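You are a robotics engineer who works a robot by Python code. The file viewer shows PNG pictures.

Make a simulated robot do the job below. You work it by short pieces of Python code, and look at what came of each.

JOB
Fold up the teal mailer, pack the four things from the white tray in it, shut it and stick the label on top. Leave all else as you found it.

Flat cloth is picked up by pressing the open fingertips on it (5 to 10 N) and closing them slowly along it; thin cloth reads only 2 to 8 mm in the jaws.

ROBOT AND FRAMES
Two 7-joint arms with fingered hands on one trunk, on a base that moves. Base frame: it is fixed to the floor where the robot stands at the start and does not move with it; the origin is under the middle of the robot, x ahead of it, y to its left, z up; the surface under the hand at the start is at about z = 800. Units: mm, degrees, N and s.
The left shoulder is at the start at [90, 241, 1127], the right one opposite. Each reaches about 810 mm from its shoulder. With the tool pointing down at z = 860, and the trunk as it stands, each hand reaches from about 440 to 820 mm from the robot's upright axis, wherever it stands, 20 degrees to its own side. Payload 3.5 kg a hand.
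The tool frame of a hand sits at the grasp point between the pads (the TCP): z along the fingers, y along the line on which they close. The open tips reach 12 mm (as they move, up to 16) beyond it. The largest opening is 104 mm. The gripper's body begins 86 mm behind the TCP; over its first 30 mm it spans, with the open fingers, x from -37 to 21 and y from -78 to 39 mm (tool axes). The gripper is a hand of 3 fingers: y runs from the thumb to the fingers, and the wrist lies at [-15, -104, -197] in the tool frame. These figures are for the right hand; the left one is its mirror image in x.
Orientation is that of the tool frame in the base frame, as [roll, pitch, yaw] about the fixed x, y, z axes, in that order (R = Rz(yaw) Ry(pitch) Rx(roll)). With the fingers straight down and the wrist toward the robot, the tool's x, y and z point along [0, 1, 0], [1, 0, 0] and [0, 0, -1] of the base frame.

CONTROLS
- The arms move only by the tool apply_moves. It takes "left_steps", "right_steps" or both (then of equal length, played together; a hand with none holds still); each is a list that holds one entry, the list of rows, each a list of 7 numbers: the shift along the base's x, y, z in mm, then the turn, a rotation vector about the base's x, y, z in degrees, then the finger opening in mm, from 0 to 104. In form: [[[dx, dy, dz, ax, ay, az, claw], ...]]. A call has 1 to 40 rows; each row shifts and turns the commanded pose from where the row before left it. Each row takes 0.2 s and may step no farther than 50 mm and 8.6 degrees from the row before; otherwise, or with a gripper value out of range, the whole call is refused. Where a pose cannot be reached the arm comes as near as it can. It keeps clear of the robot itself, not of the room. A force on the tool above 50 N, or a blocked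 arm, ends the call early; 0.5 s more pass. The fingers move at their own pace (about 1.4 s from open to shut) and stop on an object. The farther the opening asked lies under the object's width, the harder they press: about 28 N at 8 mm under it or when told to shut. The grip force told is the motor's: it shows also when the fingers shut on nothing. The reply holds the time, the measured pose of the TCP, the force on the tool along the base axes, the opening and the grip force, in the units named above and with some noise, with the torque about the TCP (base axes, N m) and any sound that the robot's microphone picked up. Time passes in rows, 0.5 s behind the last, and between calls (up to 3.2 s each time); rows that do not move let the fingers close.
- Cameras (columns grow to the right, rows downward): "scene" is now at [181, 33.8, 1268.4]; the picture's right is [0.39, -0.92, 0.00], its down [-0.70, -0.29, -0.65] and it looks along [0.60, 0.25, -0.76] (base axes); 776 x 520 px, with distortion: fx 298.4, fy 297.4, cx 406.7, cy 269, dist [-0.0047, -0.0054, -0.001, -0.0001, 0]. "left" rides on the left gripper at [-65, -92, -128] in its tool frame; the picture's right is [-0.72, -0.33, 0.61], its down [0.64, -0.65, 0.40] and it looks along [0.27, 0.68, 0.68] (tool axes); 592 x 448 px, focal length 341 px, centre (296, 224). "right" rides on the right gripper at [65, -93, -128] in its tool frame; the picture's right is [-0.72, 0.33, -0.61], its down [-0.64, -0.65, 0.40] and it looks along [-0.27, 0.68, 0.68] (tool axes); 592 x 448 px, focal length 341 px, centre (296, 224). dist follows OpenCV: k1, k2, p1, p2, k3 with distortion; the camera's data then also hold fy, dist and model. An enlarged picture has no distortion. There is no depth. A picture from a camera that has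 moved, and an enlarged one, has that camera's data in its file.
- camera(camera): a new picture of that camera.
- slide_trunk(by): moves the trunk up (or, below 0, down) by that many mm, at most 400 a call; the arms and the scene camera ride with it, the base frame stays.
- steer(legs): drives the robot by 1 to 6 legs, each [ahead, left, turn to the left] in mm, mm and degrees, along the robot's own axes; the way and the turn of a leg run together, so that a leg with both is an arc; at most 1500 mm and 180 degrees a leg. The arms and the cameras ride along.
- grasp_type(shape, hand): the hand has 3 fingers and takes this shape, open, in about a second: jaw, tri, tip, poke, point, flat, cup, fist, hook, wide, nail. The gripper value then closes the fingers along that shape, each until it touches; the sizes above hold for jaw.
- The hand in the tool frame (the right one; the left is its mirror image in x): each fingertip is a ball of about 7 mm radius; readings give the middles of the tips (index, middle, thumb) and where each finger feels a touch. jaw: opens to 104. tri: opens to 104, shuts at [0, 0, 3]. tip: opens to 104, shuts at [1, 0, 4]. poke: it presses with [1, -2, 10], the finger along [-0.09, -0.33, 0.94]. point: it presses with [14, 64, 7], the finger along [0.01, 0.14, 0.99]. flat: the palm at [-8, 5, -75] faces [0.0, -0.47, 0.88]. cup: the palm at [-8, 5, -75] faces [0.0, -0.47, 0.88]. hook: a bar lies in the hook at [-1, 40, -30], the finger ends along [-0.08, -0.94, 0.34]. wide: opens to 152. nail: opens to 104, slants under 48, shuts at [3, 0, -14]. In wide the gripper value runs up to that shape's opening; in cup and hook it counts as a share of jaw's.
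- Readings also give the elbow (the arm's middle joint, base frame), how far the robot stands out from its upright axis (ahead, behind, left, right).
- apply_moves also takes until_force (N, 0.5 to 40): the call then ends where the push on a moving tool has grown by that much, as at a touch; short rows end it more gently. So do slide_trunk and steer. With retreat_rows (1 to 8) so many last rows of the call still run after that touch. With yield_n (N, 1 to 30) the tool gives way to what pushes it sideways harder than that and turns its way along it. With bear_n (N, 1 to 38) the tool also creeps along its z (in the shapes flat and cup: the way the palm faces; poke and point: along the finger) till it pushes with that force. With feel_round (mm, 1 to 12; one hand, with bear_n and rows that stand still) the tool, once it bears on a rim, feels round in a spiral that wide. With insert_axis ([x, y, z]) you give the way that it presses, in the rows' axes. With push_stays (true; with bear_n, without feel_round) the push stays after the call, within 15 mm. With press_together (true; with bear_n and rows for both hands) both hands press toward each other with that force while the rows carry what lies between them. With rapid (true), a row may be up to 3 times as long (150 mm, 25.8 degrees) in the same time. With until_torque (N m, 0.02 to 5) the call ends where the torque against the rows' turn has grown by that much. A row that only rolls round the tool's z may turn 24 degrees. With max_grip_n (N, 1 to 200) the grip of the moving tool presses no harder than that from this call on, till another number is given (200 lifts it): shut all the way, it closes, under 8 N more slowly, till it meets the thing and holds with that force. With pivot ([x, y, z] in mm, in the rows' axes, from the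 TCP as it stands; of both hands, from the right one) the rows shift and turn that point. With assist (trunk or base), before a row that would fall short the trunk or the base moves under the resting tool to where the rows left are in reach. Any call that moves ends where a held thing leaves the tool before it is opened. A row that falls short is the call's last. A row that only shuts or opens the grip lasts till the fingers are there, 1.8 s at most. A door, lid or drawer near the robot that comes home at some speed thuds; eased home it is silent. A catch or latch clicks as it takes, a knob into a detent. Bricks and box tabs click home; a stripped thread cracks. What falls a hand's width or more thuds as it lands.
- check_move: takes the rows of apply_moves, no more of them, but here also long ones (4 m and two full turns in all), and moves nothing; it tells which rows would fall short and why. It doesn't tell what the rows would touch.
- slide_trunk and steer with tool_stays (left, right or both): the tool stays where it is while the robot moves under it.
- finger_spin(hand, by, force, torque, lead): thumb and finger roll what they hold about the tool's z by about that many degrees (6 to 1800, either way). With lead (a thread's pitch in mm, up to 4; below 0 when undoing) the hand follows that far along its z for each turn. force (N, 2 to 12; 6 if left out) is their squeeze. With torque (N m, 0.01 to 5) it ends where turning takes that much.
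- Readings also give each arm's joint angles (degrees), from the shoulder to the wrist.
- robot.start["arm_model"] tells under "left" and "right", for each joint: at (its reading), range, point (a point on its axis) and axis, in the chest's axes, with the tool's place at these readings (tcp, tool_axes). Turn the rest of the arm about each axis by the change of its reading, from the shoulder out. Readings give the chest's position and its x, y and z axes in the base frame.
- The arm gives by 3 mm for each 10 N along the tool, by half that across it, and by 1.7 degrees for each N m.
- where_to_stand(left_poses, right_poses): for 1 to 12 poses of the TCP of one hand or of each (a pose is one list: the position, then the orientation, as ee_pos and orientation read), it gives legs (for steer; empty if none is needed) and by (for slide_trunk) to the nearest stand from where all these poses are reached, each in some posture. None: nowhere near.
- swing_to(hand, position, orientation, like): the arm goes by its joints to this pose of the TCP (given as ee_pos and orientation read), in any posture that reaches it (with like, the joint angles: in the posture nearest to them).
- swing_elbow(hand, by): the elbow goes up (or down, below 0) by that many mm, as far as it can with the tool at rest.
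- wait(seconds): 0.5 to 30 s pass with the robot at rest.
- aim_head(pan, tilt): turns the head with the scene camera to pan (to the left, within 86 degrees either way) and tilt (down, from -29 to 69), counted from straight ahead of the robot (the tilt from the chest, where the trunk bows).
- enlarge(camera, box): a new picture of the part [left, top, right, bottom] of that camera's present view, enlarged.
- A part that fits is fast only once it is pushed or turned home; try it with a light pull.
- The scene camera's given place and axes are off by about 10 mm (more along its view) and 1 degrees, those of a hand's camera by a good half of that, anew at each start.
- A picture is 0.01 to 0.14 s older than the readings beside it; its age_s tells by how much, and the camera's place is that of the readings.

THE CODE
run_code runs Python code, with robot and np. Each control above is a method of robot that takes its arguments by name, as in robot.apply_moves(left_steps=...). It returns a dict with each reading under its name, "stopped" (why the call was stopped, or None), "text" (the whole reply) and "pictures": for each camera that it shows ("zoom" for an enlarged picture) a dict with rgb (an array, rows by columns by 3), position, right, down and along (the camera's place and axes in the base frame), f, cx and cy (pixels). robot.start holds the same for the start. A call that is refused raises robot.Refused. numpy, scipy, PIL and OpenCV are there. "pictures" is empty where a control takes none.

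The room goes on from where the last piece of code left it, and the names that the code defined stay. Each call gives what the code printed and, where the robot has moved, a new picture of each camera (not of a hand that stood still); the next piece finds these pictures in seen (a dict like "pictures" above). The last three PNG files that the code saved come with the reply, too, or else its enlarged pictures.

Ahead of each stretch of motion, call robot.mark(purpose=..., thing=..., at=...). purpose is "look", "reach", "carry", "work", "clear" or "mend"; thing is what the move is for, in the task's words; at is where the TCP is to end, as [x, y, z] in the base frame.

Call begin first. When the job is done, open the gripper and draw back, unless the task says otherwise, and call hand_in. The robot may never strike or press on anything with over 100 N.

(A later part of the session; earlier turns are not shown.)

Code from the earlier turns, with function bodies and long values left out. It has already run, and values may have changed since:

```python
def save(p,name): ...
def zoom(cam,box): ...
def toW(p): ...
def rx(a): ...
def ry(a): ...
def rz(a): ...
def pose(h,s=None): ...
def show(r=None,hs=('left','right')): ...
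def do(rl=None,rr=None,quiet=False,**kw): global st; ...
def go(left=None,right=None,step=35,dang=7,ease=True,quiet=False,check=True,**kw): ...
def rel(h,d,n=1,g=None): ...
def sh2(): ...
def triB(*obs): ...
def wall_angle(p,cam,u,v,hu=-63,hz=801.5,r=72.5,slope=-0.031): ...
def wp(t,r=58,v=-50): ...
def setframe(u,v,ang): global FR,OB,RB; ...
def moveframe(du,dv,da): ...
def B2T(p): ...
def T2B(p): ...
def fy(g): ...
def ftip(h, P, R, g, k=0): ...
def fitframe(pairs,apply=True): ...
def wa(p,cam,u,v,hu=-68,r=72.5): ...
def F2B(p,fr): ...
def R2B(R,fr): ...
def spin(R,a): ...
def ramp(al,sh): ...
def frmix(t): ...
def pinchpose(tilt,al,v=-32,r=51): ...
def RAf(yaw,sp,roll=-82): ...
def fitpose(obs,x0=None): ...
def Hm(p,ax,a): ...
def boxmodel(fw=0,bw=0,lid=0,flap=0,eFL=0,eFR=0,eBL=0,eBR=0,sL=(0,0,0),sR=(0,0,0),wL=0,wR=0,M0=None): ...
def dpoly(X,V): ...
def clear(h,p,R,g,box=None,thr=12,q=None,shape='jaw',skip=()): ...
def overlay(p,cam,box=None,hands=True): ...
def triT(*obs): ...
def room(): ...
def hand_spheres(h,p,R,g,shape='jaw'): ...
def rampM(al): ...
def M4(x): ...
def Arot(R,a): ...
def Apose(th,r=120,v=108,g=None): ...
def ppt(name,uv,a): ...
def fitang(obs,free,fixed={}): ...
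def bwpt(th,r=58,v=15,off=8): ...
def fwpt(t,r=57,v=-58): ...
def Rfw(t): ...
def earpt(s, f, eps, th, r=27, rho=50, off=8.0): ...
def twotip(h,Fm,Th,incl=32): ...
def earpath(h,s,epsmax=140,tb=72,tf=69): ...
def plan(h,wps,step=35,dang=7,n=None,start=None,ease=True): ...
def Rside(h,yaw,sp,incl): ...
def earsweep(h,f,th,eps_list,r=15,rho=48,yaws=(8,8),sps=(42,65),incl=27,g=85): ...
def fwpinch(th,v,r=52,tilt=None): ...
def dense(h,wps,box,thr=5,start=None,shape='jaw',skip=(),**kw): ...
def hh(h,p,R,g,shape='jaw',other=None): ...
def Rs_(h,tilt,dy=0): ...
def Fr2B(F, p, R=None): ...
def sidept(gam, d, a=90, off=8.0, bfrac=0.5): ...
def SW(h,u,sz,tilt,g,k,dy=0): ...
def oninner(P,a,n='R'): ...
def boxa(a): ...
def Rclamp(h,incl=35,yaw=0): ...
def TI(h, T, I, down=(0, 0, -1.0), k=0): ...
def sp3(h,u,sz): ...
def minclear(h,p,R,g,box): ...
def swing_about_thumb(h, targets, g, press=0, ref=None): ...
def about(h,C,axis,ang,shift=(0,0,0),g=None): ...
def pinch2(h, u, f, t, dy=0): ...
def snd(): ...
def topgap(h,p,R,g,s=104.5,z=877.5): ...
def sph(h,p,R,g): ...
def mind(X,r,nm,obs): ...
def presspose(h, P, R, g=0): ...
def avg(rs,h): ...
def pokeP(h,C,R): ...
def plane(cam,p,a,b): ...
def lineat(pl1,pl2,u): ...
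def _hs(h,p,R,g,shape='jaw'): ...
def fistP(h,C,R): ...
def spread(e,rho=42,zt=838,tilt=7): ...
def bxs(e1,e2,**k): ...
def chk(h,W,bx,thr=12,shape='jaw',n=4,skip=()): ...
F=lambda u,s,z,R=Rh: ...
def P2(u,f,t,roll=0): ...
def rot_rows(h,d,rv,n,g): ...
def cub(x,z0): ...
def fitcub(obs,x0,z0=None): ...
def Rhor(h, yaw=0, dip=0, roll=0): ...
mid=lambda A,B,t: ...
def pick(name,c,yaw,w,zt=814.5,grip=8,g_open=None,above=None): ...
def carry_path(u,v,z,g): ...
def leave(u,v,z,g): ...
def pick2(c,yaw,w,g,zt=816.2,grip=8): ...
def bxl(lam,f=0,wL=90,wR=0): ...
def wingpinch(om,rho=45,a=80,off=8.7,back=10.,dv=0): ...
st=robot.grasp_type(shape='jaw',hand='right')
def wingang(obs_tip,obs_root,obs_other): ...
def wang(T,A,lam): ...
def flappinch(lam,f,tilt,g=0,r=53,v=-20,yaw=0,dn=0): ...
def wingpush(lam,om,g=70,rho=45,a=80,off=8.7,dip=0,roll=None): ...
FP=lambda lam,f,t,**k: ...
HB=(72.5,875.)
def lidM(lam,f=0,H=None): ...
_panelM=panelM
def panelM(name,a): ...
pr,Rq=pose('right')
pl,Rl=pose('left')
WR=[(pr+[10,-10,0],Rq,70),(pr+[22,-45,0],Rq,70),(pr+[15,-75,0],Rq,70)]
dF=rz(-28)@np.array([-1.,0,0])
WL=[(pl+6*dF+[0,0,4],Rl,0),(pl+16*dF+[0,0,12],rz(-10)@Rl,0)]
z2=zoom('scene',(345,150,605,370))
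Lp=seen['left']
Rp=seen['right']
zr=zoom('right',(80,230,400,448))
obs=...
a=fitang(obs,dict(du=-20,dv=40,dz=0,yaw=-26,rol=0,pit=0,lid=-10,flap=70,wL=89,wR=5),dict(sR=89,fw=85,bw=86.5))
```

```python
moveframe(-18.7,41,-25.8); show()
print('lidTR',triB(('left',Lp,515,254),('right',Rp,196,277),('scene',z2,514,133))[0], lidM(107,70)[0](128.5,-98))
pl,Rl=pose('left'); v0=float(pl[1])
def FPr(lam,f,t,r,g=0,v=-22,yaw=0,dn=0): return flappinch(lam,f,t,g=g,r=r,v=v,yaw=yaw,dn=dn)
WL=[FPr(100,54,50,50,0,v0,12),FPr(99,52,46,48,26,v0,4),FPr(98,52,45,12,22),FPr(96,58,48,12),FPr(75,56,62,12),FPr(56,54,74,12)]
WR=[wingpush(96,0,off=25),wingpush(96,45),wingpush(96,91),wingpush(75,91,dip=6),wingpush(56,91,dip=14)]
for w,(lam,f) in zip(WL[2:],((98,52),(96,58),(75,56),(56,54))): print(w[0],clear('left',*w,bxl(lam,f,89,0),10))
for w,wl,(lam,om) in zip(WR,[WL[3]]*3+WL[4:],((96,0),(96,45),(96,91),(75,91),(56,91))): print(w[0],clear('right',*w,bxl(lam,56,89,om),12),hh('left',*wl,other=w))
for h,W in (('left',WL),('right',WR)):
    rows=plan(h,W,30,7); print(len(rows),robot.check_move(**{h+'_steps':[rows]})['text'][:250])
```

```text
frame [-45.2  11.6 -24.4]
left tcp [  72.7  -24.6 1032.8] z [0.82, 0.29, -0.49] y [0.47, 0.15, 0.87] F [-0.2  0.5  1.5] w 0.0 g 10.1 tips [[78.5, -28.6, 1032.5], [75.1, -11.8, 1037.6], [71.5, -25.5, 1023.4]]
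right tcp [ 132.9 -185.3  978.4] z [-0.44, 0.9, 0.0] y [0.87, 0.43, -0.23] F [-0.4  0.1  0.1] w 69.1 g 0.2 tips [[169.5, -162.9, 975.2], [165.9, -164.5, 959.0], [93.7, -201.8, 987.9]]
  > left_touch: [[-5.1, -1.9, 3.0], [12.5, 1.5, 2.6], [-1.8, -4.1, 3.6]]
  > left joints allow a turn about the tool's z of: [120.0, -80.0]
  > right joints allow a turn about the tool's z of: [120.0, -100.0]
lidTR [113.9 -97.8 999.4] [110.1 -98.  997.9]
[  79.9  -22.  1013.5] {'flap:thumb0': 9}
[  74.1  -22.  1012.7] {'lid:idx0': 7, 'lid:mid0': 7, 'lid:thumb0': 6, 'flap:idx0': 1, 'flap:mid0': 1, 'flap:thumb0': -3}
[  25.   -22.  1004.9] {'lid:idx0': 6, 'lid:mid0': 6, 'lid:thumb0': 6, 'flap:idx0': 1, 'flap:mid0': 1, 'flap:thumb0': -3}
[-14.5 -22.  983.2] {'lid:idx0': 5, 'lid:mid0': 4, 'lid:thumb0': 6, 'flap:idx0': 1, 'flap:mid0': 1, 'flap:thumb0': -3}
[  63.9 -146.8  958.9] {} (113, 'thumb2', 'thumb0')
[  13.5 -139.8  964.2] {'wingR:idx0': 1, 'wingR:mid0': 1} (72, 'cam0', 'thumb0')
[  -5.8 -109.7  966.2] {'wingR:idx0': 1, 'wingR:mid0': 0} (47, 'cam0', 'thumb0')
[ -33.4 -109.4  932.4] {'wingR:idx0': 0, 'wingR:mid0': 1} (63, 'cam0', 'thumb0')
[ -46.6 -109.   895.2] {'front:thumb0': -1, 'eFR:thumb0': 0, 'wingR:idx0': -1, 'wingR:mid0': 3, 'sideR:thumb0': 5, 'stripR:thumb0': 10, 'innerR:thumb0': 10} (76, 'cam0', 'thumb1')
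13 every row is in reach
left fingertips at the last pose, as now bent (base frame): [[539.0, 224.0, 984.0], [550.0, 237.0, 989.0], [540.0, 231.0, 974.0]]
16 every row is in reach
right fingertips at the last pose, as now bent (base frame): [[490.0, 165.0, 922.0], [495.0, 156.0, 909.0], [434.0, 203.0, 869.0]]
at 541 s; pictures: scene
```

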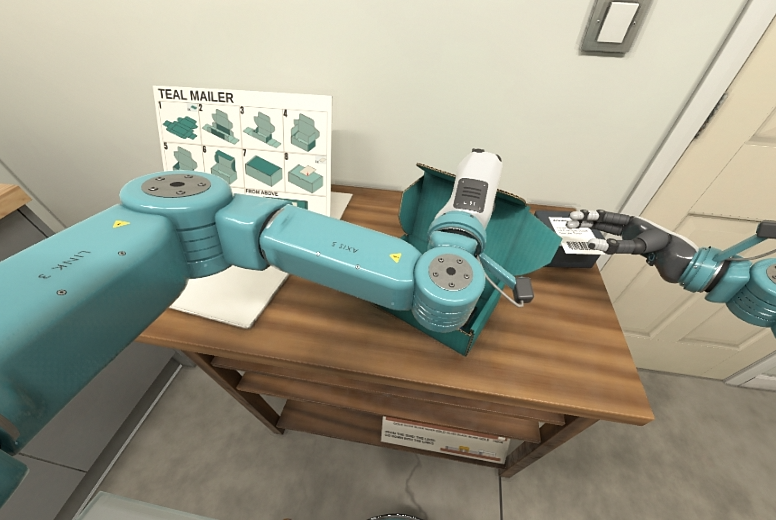

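```python
WL=[FPr(103,60,54,50,0,v0,14),FPr(100,53,50,50,0,v0,10),FPr(99.5,52,47,47,28,-23,3),FPr(99,52,45,40,28,-22,0)]
pr,Rq=pose('right'); wr=wingpush(98,0,off=30)
WR=[(wr[0]+[25,-28,8],mid(Rq,wr[1],0.7),70),wr]
print(dense('right',WR,bxl(104,56,89,0),thr=12),dense('right',WR,bxl(97,56,89,0),thr=12))
robot.mark(purpose='reach',thing='teal mailer: lid at the flap crease, and right wing',at=[float(x) for x in toW(FPr(98,52,45,12)[0])])
go(left=WL,right=WR,step=14,dang=5)
z2=zoom('scene',(345,130,605,350)); save(z2,'z2.png')
```

```text
{} {}
left tcp [  63.6  -21.7 1033.3] z [0.71, -0.0, -0.71] y [0.71, -0.0, 0.71] F [ 0.3  0.7 -0.5] w 28.2 g 0.0 tips [[82.1, -27.3, 1045.9], [80.6, -10.9, 1044.3], [49.7, -21.8, 1014.7]]
right tcp [  73.9 -149.3  957.2] z [0.0, 1.0, 0.0] y [0.99, -0.0, -0.13] F [-0.5 -0.3 -0.1] w 69.1 g 0.1 tips [[116.7, -145.5, 958.2], [114.3, -145.4, 941.6], [30.6, -146.7, 962.5]]
  > left joints allow a turn about the tool's z of: [350.0, -70.0]
  > right joints allow a turn about the tool's z of: [10.0, -330.0]
at 544 s; pictures: scene, right, left, z2.png
```

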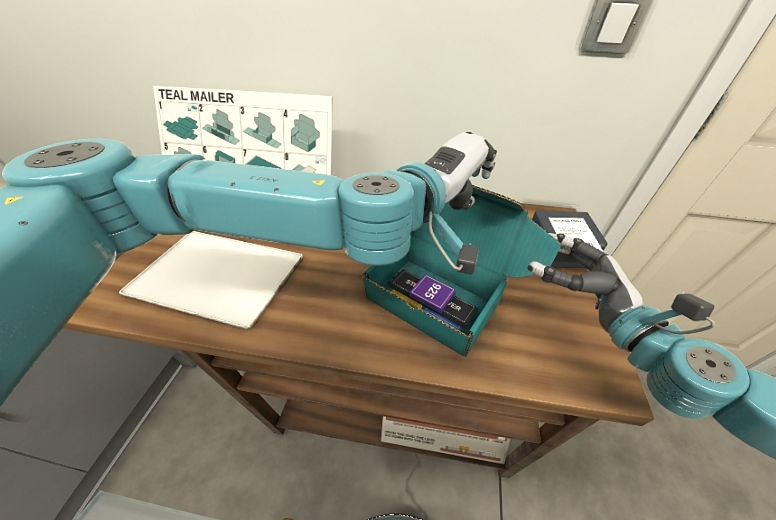

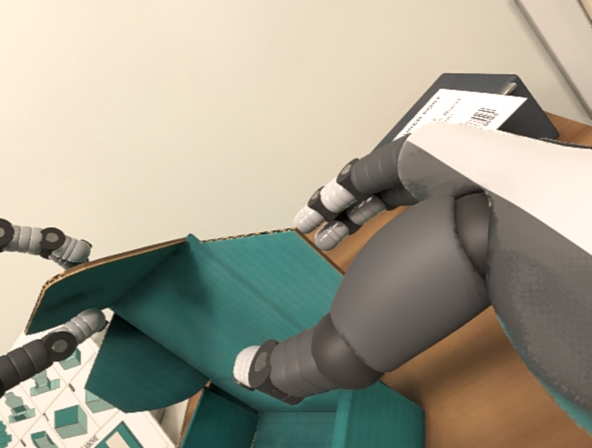

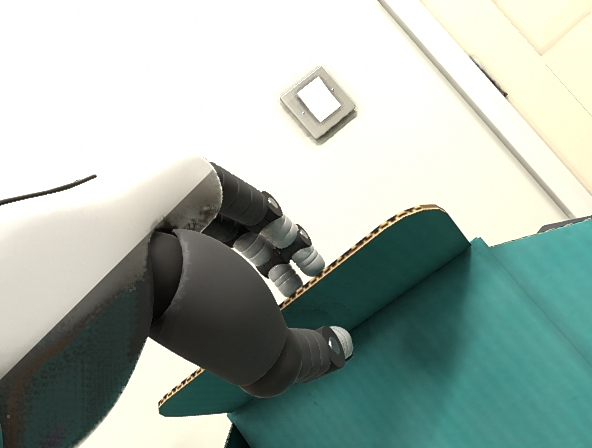

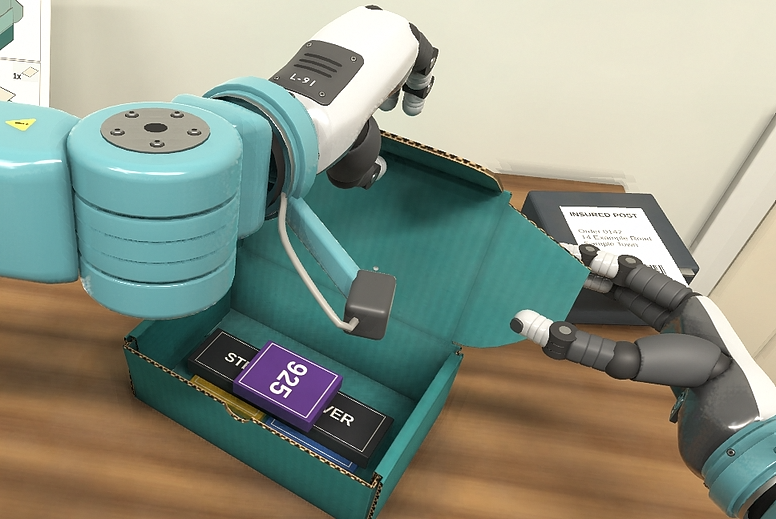

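```python
Lp=seen['left']; Rp=seen['right']
C=triB(('left',Lp,478,239),('right',Rp,191,236),('scene',z2,508,193)); print('lidTR',*C)
E=triB(('left',Lp,418,206),('right',Rp,47,285)); print('flap edge',*E)
print('wingR',*triB(('right',Rp,296,229),('scene',z2,589,271))); print('hingeR',*triB(('right',Rp,350,388),('scene',z2,463,354)))
obs=[('base',(68,-108),('right',Rp,421,407)),('front',(-140,106),('scene',z2,128,345)),('base',(-68,108),('scene',z2,136,398)),('sideR',(-68,-182),('scene',z2,384,482)),('front',(-140,-106),('scene',z2,376,490)),('sideR',(68,-182),('scene',z2,463,354)),('sideR',(68,-182),('right',Rp,351,390)),('back',(140,106),('right',Rp,209,382))]
a=fitang(obs,dict(du=0,dv=0,yaw=0,fw=85,bw=86),dict(sR=89,dz=2))
```

```text
lidTR [  94.3  -99.8 1003.1] [1.0, 0.4, 1.0]
flap edge [  40.7  -88.4 1045.7] [0.1, 0.1]
wingR [  87.8 -163.9  972.9] [1.0, 1.0]
hingeR [  56.5 -114.7  882.9] [3.5, 3.5]
{'du': 2.3, 'dv': -2.2, 'yaw': -1.1, 'fw': 86.0, 'bw': 86.1} res [ 1.9  2.9  1.8  0.7  1.8  0.8 14.1  0.2]
at 544 s; pictures: none, as the robot has not moved
```

```python
moveframe(a['du'],a['dv'],a['yaw'])
W=[FPr(99.5,61,48,30,26),FPr(99.5,61,49,12,22)]
go(left=W,step=12,dang=5,quiet=True)
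robot.mark(purpose='work',thing='teal mailer: hold the lid and box down',at=[float(x) for x in toW(FPr(97,64,51,12)[0])])
do(rel('left',(0,0,0),1,g=0)+rel('left',(0,0,0),1,g=0),None,max_grip_n=12)
do(rel('left',(-5,0,-10),4)+rel('left',(0,0,0),2),None)
z2=zoom('scene',(345,130,605,350)); save(z2,'z2.png'); zr=zoom('right',(0,200,240,400)); save(zr,'zr.png')
```

```text
frame [-44.    8.6 -25.5]
left tcp [  82.6  -23.2 1013.2] z [0.75, 0.0, -0.66] y [0.66, 0.0, 0.75] F [-0.4  0.5  1.1] w 0.1 g 12.4 tips [[88.8, -28.9, 1014.2], [88.5, -12.0, 1015.8], [79.9, -23.3, 1005.2]]
  > left_mean force: [-0.08, 0.05, -0.01]
  > left_touch: [[-6.1, 0.0, 4.2], [12.2, 0.0, 3.6], [0.0, -2.8, 3.6]]
  > right_mean force: [-0.08, -0.03, 0.01]
  > left joints allow a turn about the tool's z of: [340.0, -100.0]
left tcp [  76.5  -22.8 1010.4] z [0.76, 0.0, -0.65] y [0.65, 0.0, 0.76] F [ 0.6  1.8 11.8] w 0.0 g 11.9 tips [[84.0, -28.8, 1013.5], [84.0, -12.5, 1014.0], [74.5, -22.2, 1004.8]]
  > left_mean force: [1.87, 0.28, 11.58]
  > left_touch: [[-5.8, 2.8, 5.2], [9.5, 3.4, 3.6], [0.1, -0.5, 1.7]]
  > right_mean force: [0.16, 0.34, 0.32]
  > left joints allow a turn about the tool's z of: [340.0, -100.0]
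at 548 s; pictures: scene, left, z2.png, zr.png
```

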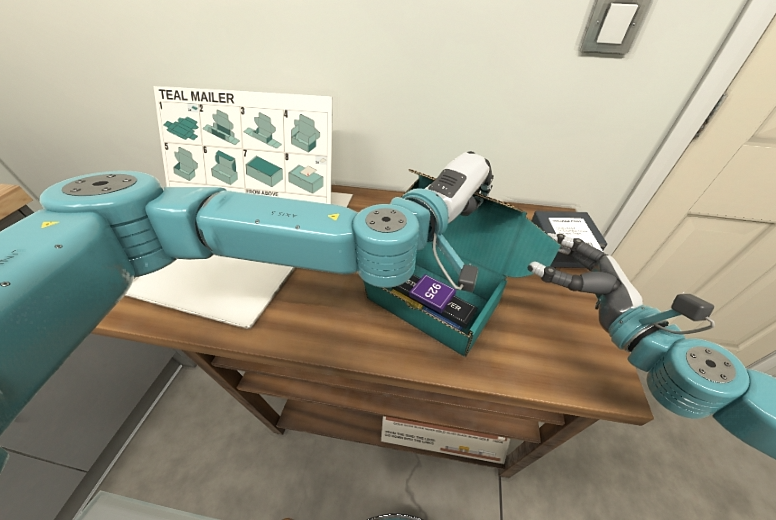

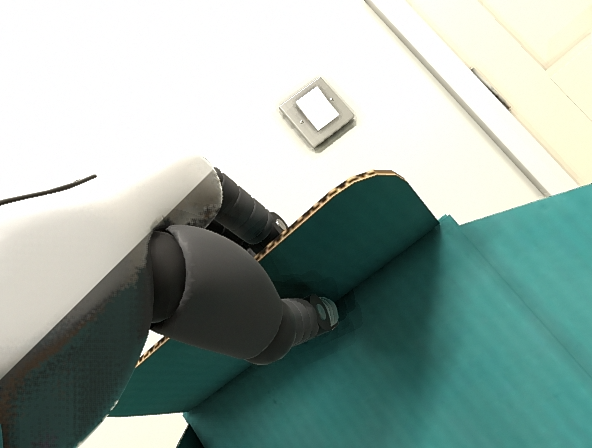

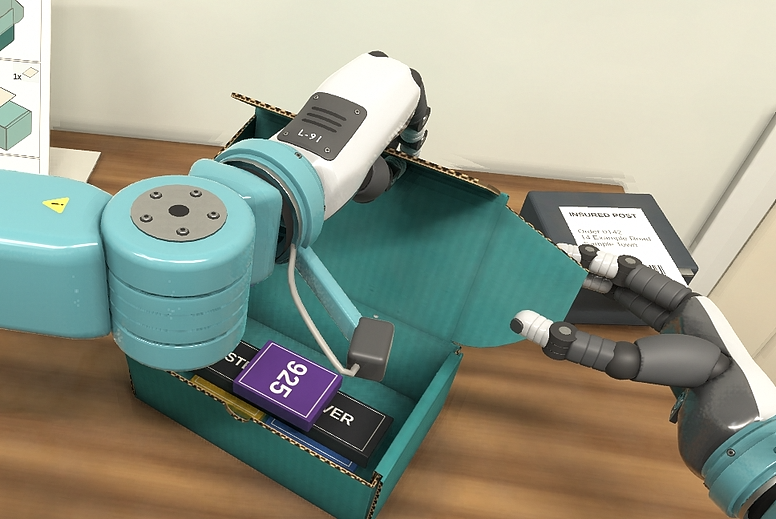

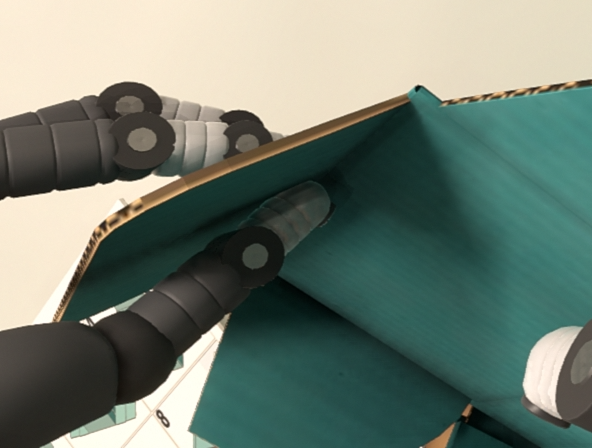

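```python
Lp=seen['left']; C=triB(('left',Lp,448,216),('right',zr,418,88),('scene',z2,505,194))[0]; lam=float(np.degrees(np.arctan2(C[2]-1.5-HB[1],-(C[0]-HB[0])))); print(C,lam)
robot.mark(purpose='work',thing='teal mailer: fold the right wing in',at=[float(x) for x in toW(wingpush(lam,91,rho=48)[0])])
rr=plan('right',[wingpush(lam,0,off=12,rho=50),wingpush(lam,18,rho=50),wingpush(lam,36,rho=50),wingpush(lam,52,rho=49)],12,7)
rl=rel('left',(0,0,-2.5),1)+rel('left',(0,0,0),len(rr)-1)
do(rl,rr)
z2=zoom('scene',(345,130,605,350)); save(z2,'z2.png')
```

```text
[  90.4  -95.6 1004. ] 97.99493093708966
left tcp [  76.1  -23.7 1009.4] z [0.76, 0.0, -0.65] y [0.65, 0.0, 0.76] F [ 0.3  2.2 12.8] w 0.0 g 12.4 tips [[83.6, -29.8, 1012.5], [83.6, -13.5, 1013.0], [74.1, -23.1, 1003.8]]
right tcp [   8.3 -139.8  966.6] z [0.01, 1.0, -0.0] y [0.99, -0.01, -0.14] F [ 1.1 -0.  -0.5] w 68.7 g 0.1 tips [[51.1, -136.1, 967.0], [50.0, -135.8, 950.0], [-34.9, -137.0, 972.4]]
  > left_touch: [[-5.4, 2.6, 6.0], [9.7, 3.9, 4.4], [0.3, -1.5, 1.1]]
  > right_touch: [[6.2, 37.4, 10.2], [-13.8, 40.7, 10.3], -]
  > left joints allow a turn about the tool's z of: [340.0, -100.0]
  > right joints allow a turn about the tool's z of: [10.0, -320.0]
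at 549 s; pictures: scene, right, z2.png
```

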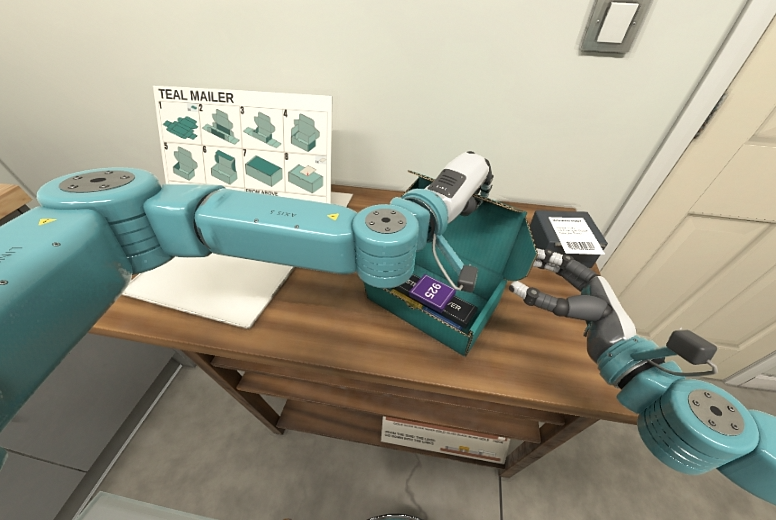

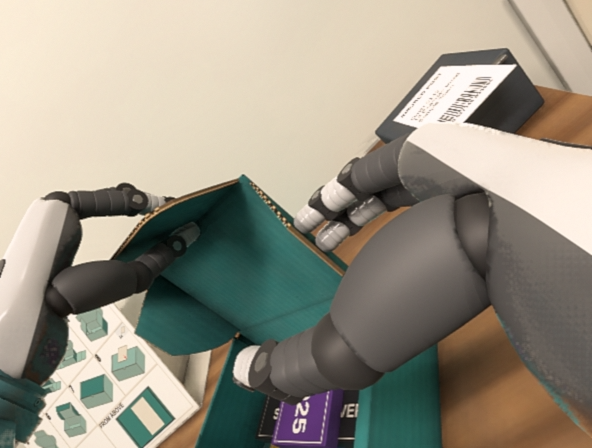

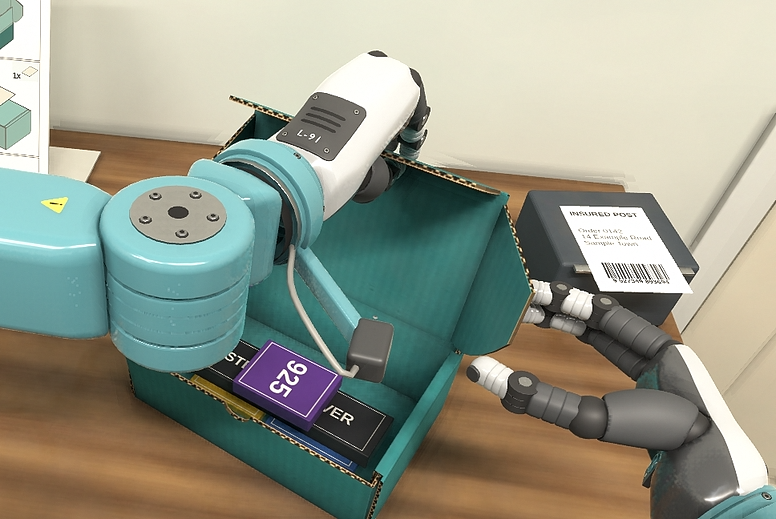

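```python
show(st)
P={c:robot.camera(camera=c)['pictures'][c] for c in ('scene','left','right')}
from PIL import Image
for c in P: Image.fromarray(np.asarray(P[c]['rgb']).astype('uint8')).save(f'now_{c}.png')
print(st['text'])
```

```text
left tcp [  76.1  -23.7 1009.4] z [0.76, 0.0, -0.65] y [0.65, 0.0, 0.76] F [ 0.3  2.2 12.8] w 0.0 g 12.4 tips [[83.6, -29.8, 1012.5], [83.6, -13.5, 1013.0], [74.1, -23.1, 1003.8]]
right tcp [   8.3 -139.8  966.6] z [0.01, 1.0, -0.0] y [0.99, -0.01, -0.14] F [ 1.1 -0.  -0.5] w 68.7 g 0.1 tips [[51.1, -136.1, 967.0], [50.0, -135.8, 950.0], [-34.9, -137.0, 972.4]]
  > left_touch: [[-5.4, 2.6, 6.0], [9.7, 3.9, 4.4], [0.3, -1.5, 1.1]]
  > right_touch: [[6.2, 37.4, 10.2], [-13.8, 40.7, 10.3], -]
  > left joints allow a turn about the tool's z of: [340.0, -100.0]
  > right joints allow a turn about the tool's z of: [10.0, -320.0]
time_s: 549.4
left_ee_pos: [609.7, 173.2, 1009.4]
left_orientation: [130.3, 0.0, 52.9]
left_ft_force: [1.6, 1.6, 12.8]
left_ft_torque: [-0.08, -0.09, -0.03]
left_grip_width: 0.0
left_grip_force: 12.4
left_shape: jaw
left_fingertips: [[-6.1, 7.2, 3.7], [10.2, 7.6, 3.4], [0.6, -5.6, 2.1]]
left_touch: [[-5.4, 2.6, 6.0], [9.7, 3.9, 4.4], [0.3, -1.5, 1.1]]
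left_joint angles: [91.8, 24.4, -93.2, 113.8, -8.7, -63.9, 91.8]
left_elbow: [472.9, 597.0, 1076.6]
right_ee_pos: [485.4, 122.0, 966.6]
right_orientation: [-91.8, -81.7, -36.0]
right_ft_force: [0.9, -0.7, -0.5]
right_ft_torque: [0.0, -0.01, -0.01]
right_grip_width: 68.7
right_grip_force: 0.1
right_shape: jaw
right_fingertips: [[6.6, 42.3, 4.0], [-10.4, 43.7, 4.4], [-0.5, -43.6, 2.4]]
right_touch: [[6.2, 37.4, 10.2], [-13.8, 40.7, 10.3], -]
right_joint angles: [42.2, 65.4, -66.1, 139.0, 145.6, 42.8, 6.2]
right_elbow: [120.3, -195.2, 1006.3]
left joints allow a turn about the tool's z of: [340.0, -100.0]
right joints allow a turn about the tool's z of: [10.0, -320.0]
trunk travel left (down, up): [-224.0, 530.0]
robot x, y, heading: [41.2, 337.1, -11.2]
stands out: [616.0, 240.0, 395.0, 569.0]
chest position: [110.4, 321.4, 1129.3]
chest axes: [[0.962, -0.1903, -0.1958], [0.1941, 0.981, 0.0], [0.192, -0.038, 0.9807]]
head pan, tilt: [8.0, 47.1]
at 549 s; pictures: now_scene.png, now_left.png, now_right.png
```

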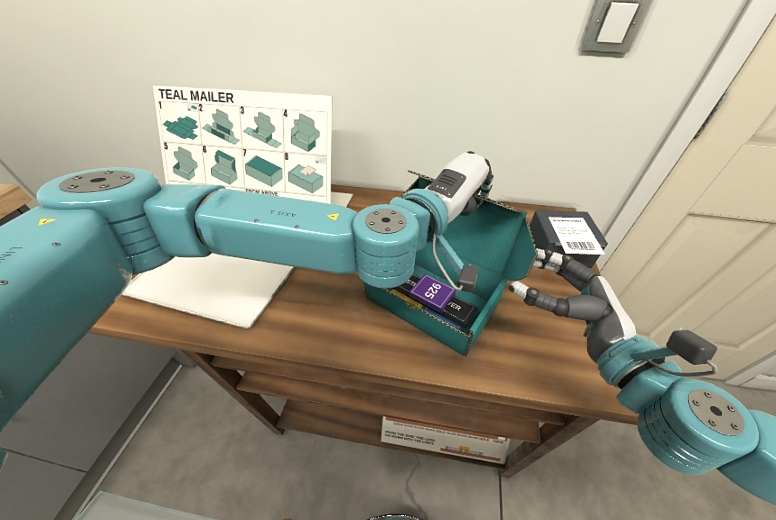

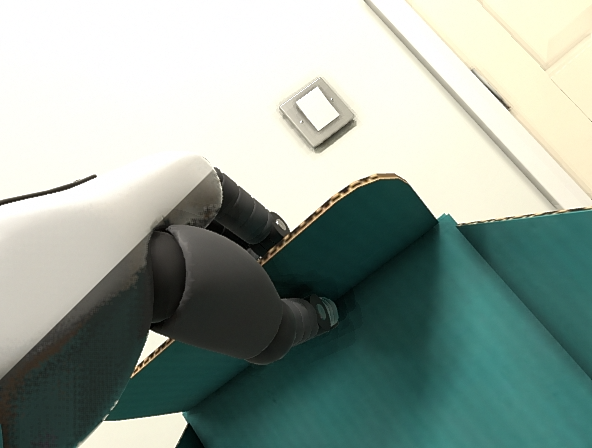

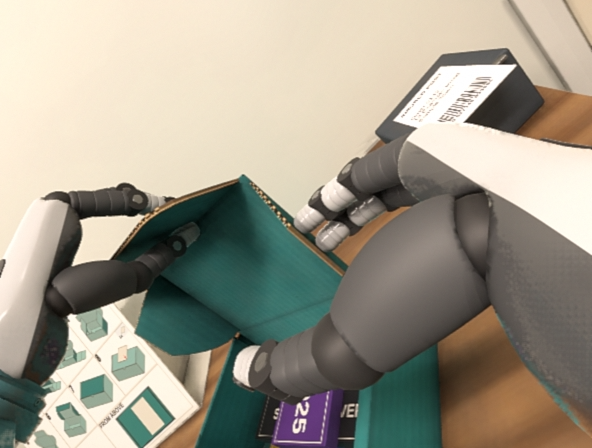

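```python
print(lam)
W=[wingpush(lam,om,rho=48) for om in (70,82,91)]
for w in W: print(w[0].round(1))
print(dense('right',W,bxl(lam,60,90,90),thr=6))
print(hh('right',*W[-1]))
robot.mark(purpose='work',thing="the lid's right wing",at=toW(W[-1][0]).round().tolist())
go(right=W,step=8,dang=5)
show(st,('left',))
```

```text
97.99493093708966
[   0.4 -126.4  968.4]
[  -3.8 -117.1  969. ]
[  -5.6 -109.7  969.3]
{'wingR:idx': (0, [-6.0, -110.0, 969.0]), 'wingR:mid': (0, [-6.0, -110.0, 969.0])}
(36, 'thumb0', 'cam0')
right tcp [  -6.2 -110.7  971.2] z [-0.01, 1.0, -0.0] y [0.99, 0.01, -0.14] F [ 0.8 -0.9 -0.5] w 68.0 g 0.1 tips [[36.6, -106.5, 971.8], [34.0, -106.4, 954.2], [-49.5, -108.5, 976.8]]
  > left_touch: [[-6.4, 3.3, 4.5], [10.0, 3.0, 4.3], [0.5, -1.4, 2.0]]
  > right_touch: [-, [-8.5, 40.7, 12.3], -]
  > right joints allow a turn about the tool's z of: [10.0, -320.0]
left tcp [  76.3  -23.8 1009.4] z [0.76, 0.0, -0.65] y [0.65, 0.0, 0.76] F [ 1.3  1.3 13.1] w 0.0 g 12.3 tips [[83.8, -29.9, 1012.5], [83.8, -13.6, 1013.0], [74.3, -23.2, 1003.8]]
  > left_touch: [[-6.4, 3.3, 4.5], [10.0, 3.0, 4.3], [0.5, -1.4, 2.0]]
  > right_touch: [-, [-8.5, 40.7, 12.3], -]
  > right joints allow a turn about the tool's z of: [10.0, -320.0]
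at 551 s; pictures: scene, right
```

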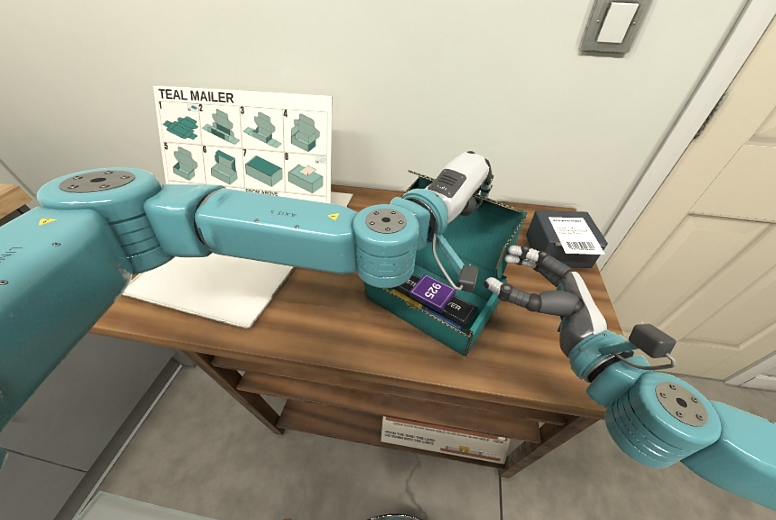

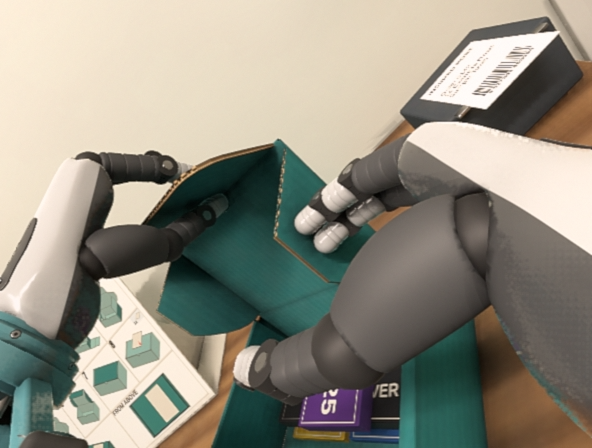

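```python
Za=zoom('right',[140,120,420,340]); save(Za,'za.png')
Zb=zoom('scene',[440,190,560,340]); save(Zb,'zb.png')
Zc=zoom('scene',[350,160,560,370]); 
Image.fromarray(overlay(Zc,'scene',bxl(lam,58,90,90),hands=False)).save('zc.png')
print(Za['rgb'].shape,Zb['rgb'].shape)
for k,v in bxl(lam,58,90,90).items(): print(k,np.round(v).tolist())
```

```text
(448, 592, 3) (519, 776, 3)
base [[-68.0, -108.0, 801.0], [68.0, -108.0, 801.0], [68.0, 108.0, 801.0], [-68.0, 108.0, 801.0]]
front [[-74.0, -106.0, 873.0], [-68.0, -106.0, 801.0], [-68.0, 106.0, 801.0], [-74.0, 106.0, 873.0]]
back [[68.0, -106.0, 801.0], [72.0, -106.0, 873.0], [72.0, 106.0, 873.0], [68.0, 106.0, 801.0]]
lid [[72.0, -98.0, 873.0], [90.0, -98.0, 1001.0], [90.0, 98.0, 1001.0], [72.0, 98.0, 873.0]]
flap [[90.0, -92.0, 1001.0], [51.0, -92.0, 1033.0], [38.0, -72.0, 1044.0], [38.0, 72.0, 1044.0], [51.0, 92.0, 1033.0], [90.0, 92.0, 1001.0]]
eFL [[-68.0, 106.0, 803.0], [-7.0, 106.0, 808.0], [-11.0, 106.0, 859.0], [-37.0, 106.0, 871.0], [-74.0, 106.0, 870.0]]
eBL [[68.0, 106.0, 803.0], [7.0, 106.0, 806.0], [9.0, 106.0, 857.0], [34.0, 106.0, 870.0], [71.0, 106.0, 870.0]]
wingL [[72.0, 98.0, 875.0], [57.0, 98.0, 880.0], [41.0, 98.0, 893.0], [28.0, 98.0, 913.0], [16.0, 98.0, 938.0], [22.0, 98.0, 980.0], [89.0, 98.0, 995.0]]
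sideL [[-68.0, 108.0, 801.0], [68.0, 108.0, 801.0], [68.0, 108.0, 875.0], [-68.0, 108.0, 875.0]]
stripL [[-64.0, 108.0, 875.0], [64.0, 108.0, 875.0], [64.0, 102.0, 875.0], [-64.0, 102.0, 875.0]]
innerL [[-64.0, 102.0, 875.0], [64.0, 102.0, 875.0], [60.0, 102.0, 803.0], [-60.0, 102.0, 803.0]]
eFR [[-68.0, -106.0, 803.0], [-7.0, -106.0, 808.0], [-11.0, -106.0, 859.0], [-37.0, -106.0, 871.0], [-74.0, -106.0, 870.0]]
eBR [[68.0, -106.0, 803.0], [7.0, -106.0, 806.0], [9.0, -106.0, 857.0], [34.0, -106.0, 870.0], [71.0, -106.0, 870.0]]
wingR [[72.0, -98.0, 875.0], [57.0, -98.0, 880.0], [41.0, -98.0, 893.0], [28.0, -98.0, 913.0], [16.0, -98.0, 938.0], [22.0, -98.0, 980.0], [89.0, -98.0, 995.0]]
sideR [[-68.0, -108.0, 801.0], [68.0, -108.0, 801.0], [68.0, -108.0, 875.0], [-68.0, -108.0, 875.0]]
stripR [[-64.0, -108.0, 875.0], [64.0, -108.0, 875.0], [64.0, -102.0, 875.0], [-64.0, -102.0, 875.0]]
innerR [[-64.0, -102.0, 875.0], [64.0, -102.0, 875.0], [60.0, -102.0, 803.0], [-60.0, -102.0, 803.0]]
at 551 s; pictures: za.png, zb.png, zc.png
```

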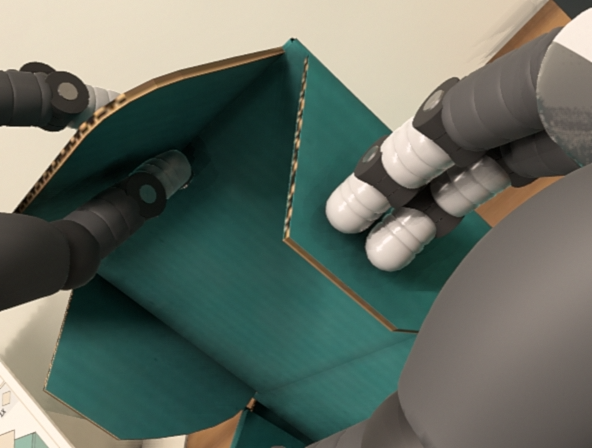

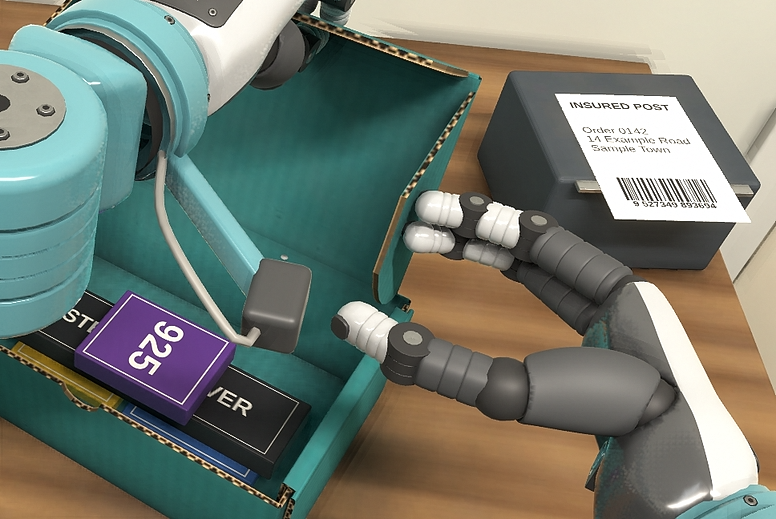

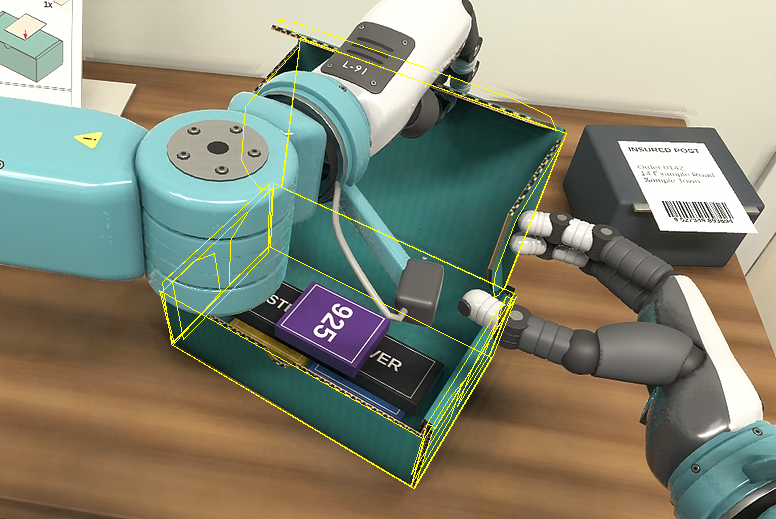

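```python
print(triB(('right',Za,287,238),('scene',Zb,403,197)))
print(triB(('right',Za,394,330),('scene',Zb,376,275)))
print(triB(('right',Za,292,41),('scene',Zb,481,77)))
print(triB(('right',Za,306,60),('scene',Zb,466,96)))
Image.fromarray(overlay(Za,'right',bxl(lam,65,90,90),hands=False)).save('za.png')
Zl=robot.camera(camera='left')['pictures']['left']
Image.fromarray(overlay(Zl,'left',bxl(lam,65,90,90),hands=False)).save('zl.png')
```

```text
(array([ 22.7, -93.9, 981.1]), [0.7, 0.7])
(array([ 16.5, -94.7, 939. ]), [0.6, 0.6])
(array([  88.1,  -97.1, 1004.5]), [0.3, 0.3])
(array([ 86. , -95.1, 996. ]), [1.9, 1.9])
at 551 s; pictures: za.png, zl.png
```

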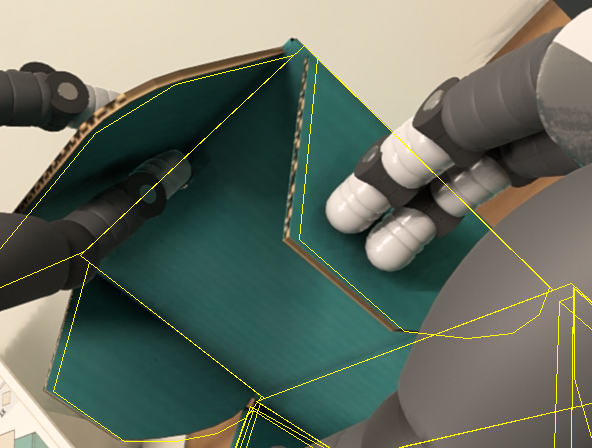

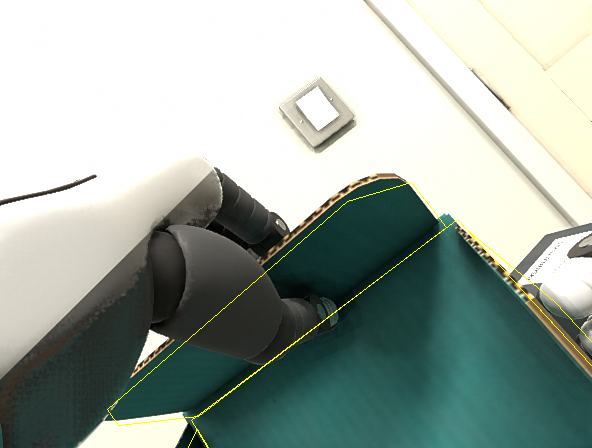

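```python
pL,RL_=pose('left'); print(pL, FPr(98,58,49.5,12,v=-23.5)[0], FPr(97,58,49.5,12,v=-23.5)[0])
def LP(lam,load=0,g=0):
    tilt=np.interp(lam,[48,58,80,98],[76,73,62,49.5]); f=np.interp(lam,[48,58,80,98],[46,50,55,58])
    p,R,g=FPr(lam,f,tilt,12,g=g,v=-23.5)
    e=np.array([-np.cos(np.radians(lam)),0,np.sin(np.radians(lam))])
    return (p-load*e,R,g)
def RP(lam):
    return wingpush(lam,91,rho=np.interp(lam,[58,98],[44,48]),a=np.interp(lam,[58,98],[84,80]),dip=np.interp(lam,[58,98],[15,0]),roll=np.interp(lam,[58,98],[-8,8]))
for l in (90,80,70,58,48):
    a=LP(l); b=RP(max(l,58)); bx=bxl(l,52,90,92)
    print(l,a[0].round(1),b[0].round(1),'hh',hh('right',*b,other=a))
    print('   L',clear('left',*a,bx,thr=10)); print('   R',clear('right',*b,bx,thr=10))
```

```text
[  76.3  -23.8 1009.4] [  78.8  -23.5 1012.4] [  76.4  -23.5 1012.5]
90 [  59.9  -23.5 1012.3] [ -16.8 -109.5  962. ] hh (38, 'thumb0', 'cam0')
   L {'lid:idx0': 7, 'lid:mid0': 7, 'lid:thumb0': 6, 'flap:idx0': 0, 'flap:mid0': 0, 'flap:thumb0': -2}
   R {'wingR:idx0': 1, 'wingR:mid0': 2}
80 [  36.4  -23.5 1008.5] [ -29.6 -109.4  951. ] hh (39, 'thumb0', 'cam0')
   L {'lid:idx0': 7, 'lid:mid0': 6, 'lid:thumb0': 6, 'flap:idx0': 1, 'flap:mid0': 1, 'flap:thumb0': -2}
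   R {'wingR:idx0': 1, 'wingR:mid0': 2}
70 [  14.1  -23.5 1000.9] [ -40.8 -109.2  938.1] hh (44, 'thumb0', 'cam0')
   L {'lid:idx0': 6, 'lid:mid0': 6, 'lid:thumb0': 6, 'flap:idx0': 1, 'flap:mid0': 1, 'flap:thumb0': -3}
   R {'wingR:idx0': 0, 'wingR:mid0': 3}
58 [-10.6 -23.5 986.9] [ -51.8 -109.   920.3] hh (49, 'thumb0', 'cam0')
   L {'lid:idx0': 6, 'lid:mid0': 5, 'lid:thumb0': 6, 'flap:idx0': 2, 'flap:mid0': 2, 'flap:thumb0': -3}
   R {'wingR:idx0': -1, 'wingR:mid0': 4}
48 [-28.7 -23.5 972. ] [ -51.8 -109.   920.3] hh (62, 'thumb0', 'cam0')
   L {'lid:idx0': 5, 'lid:mid0': 5, 'lid:thumb0': 6, 'flap:idx0': 2, 'flap:mid0': 2, 'flap:thumb0': -4}
   R {'wingR:idx0': -1, 'wingR:mid0': 3}
at 551 s; pictures: none, as the robot has not moved
```

```python
WL=[LP(92,9),LP(86,7),LP(79,5.5)]; WR=[RP(92),RP(86),RP(79)]
startL=(pL-np.array([0,0,9.]),RL_)
rl=plan('left',WL,step=8,dang=3,n=9,start=startL); rr=plan('right',WR,step=8,dang=3,n=9)
print(len(rl),len(rr)); t=robot.check_move(left_steps=[rl],right_steps=[rr])['text']; print(t[:200])
assert 'every row is in reach' in t
robot.mark(purpose='work',thing='the lid of the teal mailer',at=toW(WL[-1][0]).round().tolist())
do(rl,rr); snd(); cmdL=WL[-1]; cmdR=WR[-1]
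print(LP(79)[0])
```

```text
9 9
every row is in reach
left fingertips at the last pose, as now bent (base frame): [[581.0, 189.0, 1006.0], [591.0, 202.0, 1006.0], [578.0, 199.0, 995.0]]
right fingertips at the last pose, as now bent
left tcp [  35.8  -24.3 1005.6] z [0.88, -0.01, -0.47] y [0.47, 0.0, 0.88] F [-0.7 -0.4  6. ] w 0.0 g 11.9 tips [[41.7, -29.4, 1009.3], [41.6, -13.6, 1010.1], [35.6, -24.1, 997.6]]
right tcp [ -30.4 -109.   949.2] z [0.01, 0.99, -0.12] y [1.0, -0.01, -0.0] F [-0.8 -1.4 -0.8] w 68.3 g 0.1 tips [[12.0, -104.6, 955.1], [11.2, -106.3, 937.3], [-74.0, -106.4, 948.6]]
  > left_touch: [[-5.0, 2.0, 5.0], [11.3, 2.3, 3.9], [-0.6, -1.3, 2.7]]
  > right_touch: [[9.7, 45.0, 10.9], -, -]
  > left joints allow a turn about the tool's z of: [330.0, -110.0]
  > right joints allow a turn about the tool's z of: [10.0, -300.0]
SOUND: []
[  34.2  -23.5 1007.9]
at 553 s; pictures: scene, right, left
```

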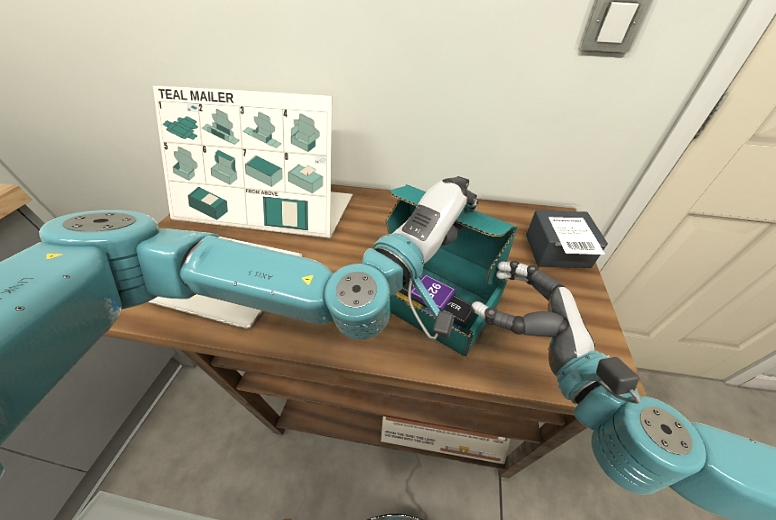

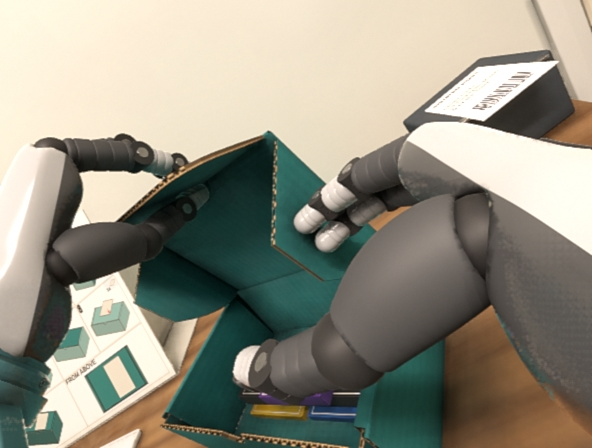

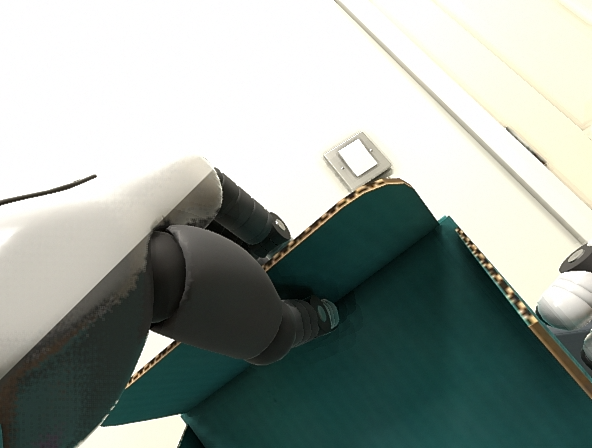

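```python
Za=zoom('right',[120,230,300,370]); save(Za,'za.png')
Zb=zoom('scene',[455,220,545,320]); save(Zb,'zb.png')
Zc=zoom('scene',[370,175,450,255]); save(Zc,'zc.png')
```

```text
at 553 s; pictures: za.png, zb.png, zc.png
```

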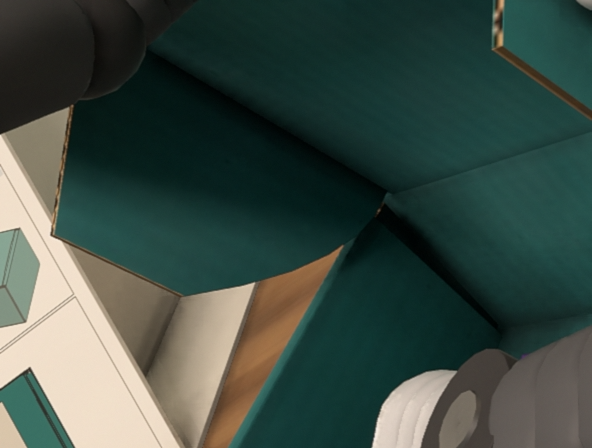

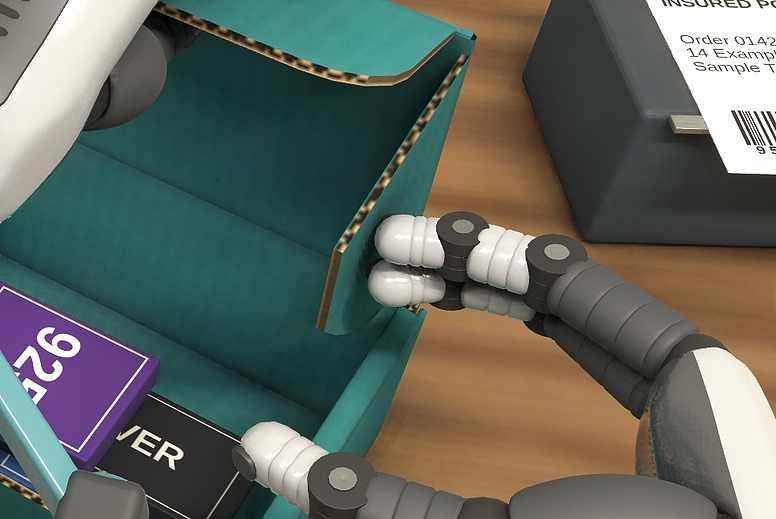

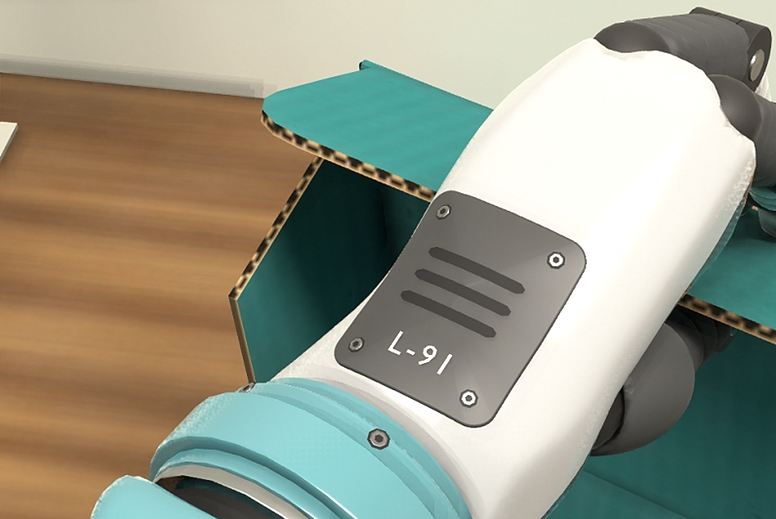

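```python
print(triB(('right',Za,53,235),('scene',Zc,232,297)))
print(triB(('right',Za,180,296),('scene',Zc,249,385)))
Zd=zoom('right',[140,380,260,448]); save(Zd,'zd.png')
Image.fromarray(overlay(Za,'right',bxl(79,55,90,90),hands=False)).save('za.png')
Image.fromarray(overlay(Zc,'scene',bxl(79,55,90,90),hands=False)).save('zc.png')
```

```text
(array([ -8.6,  98.3, 961.9]), [0.6, 0.6])
(array([  2.6, 104. , 920. ]), [1.0, 1.0])
at 553 s; pictures: zd.png, za.png, zc.png
```

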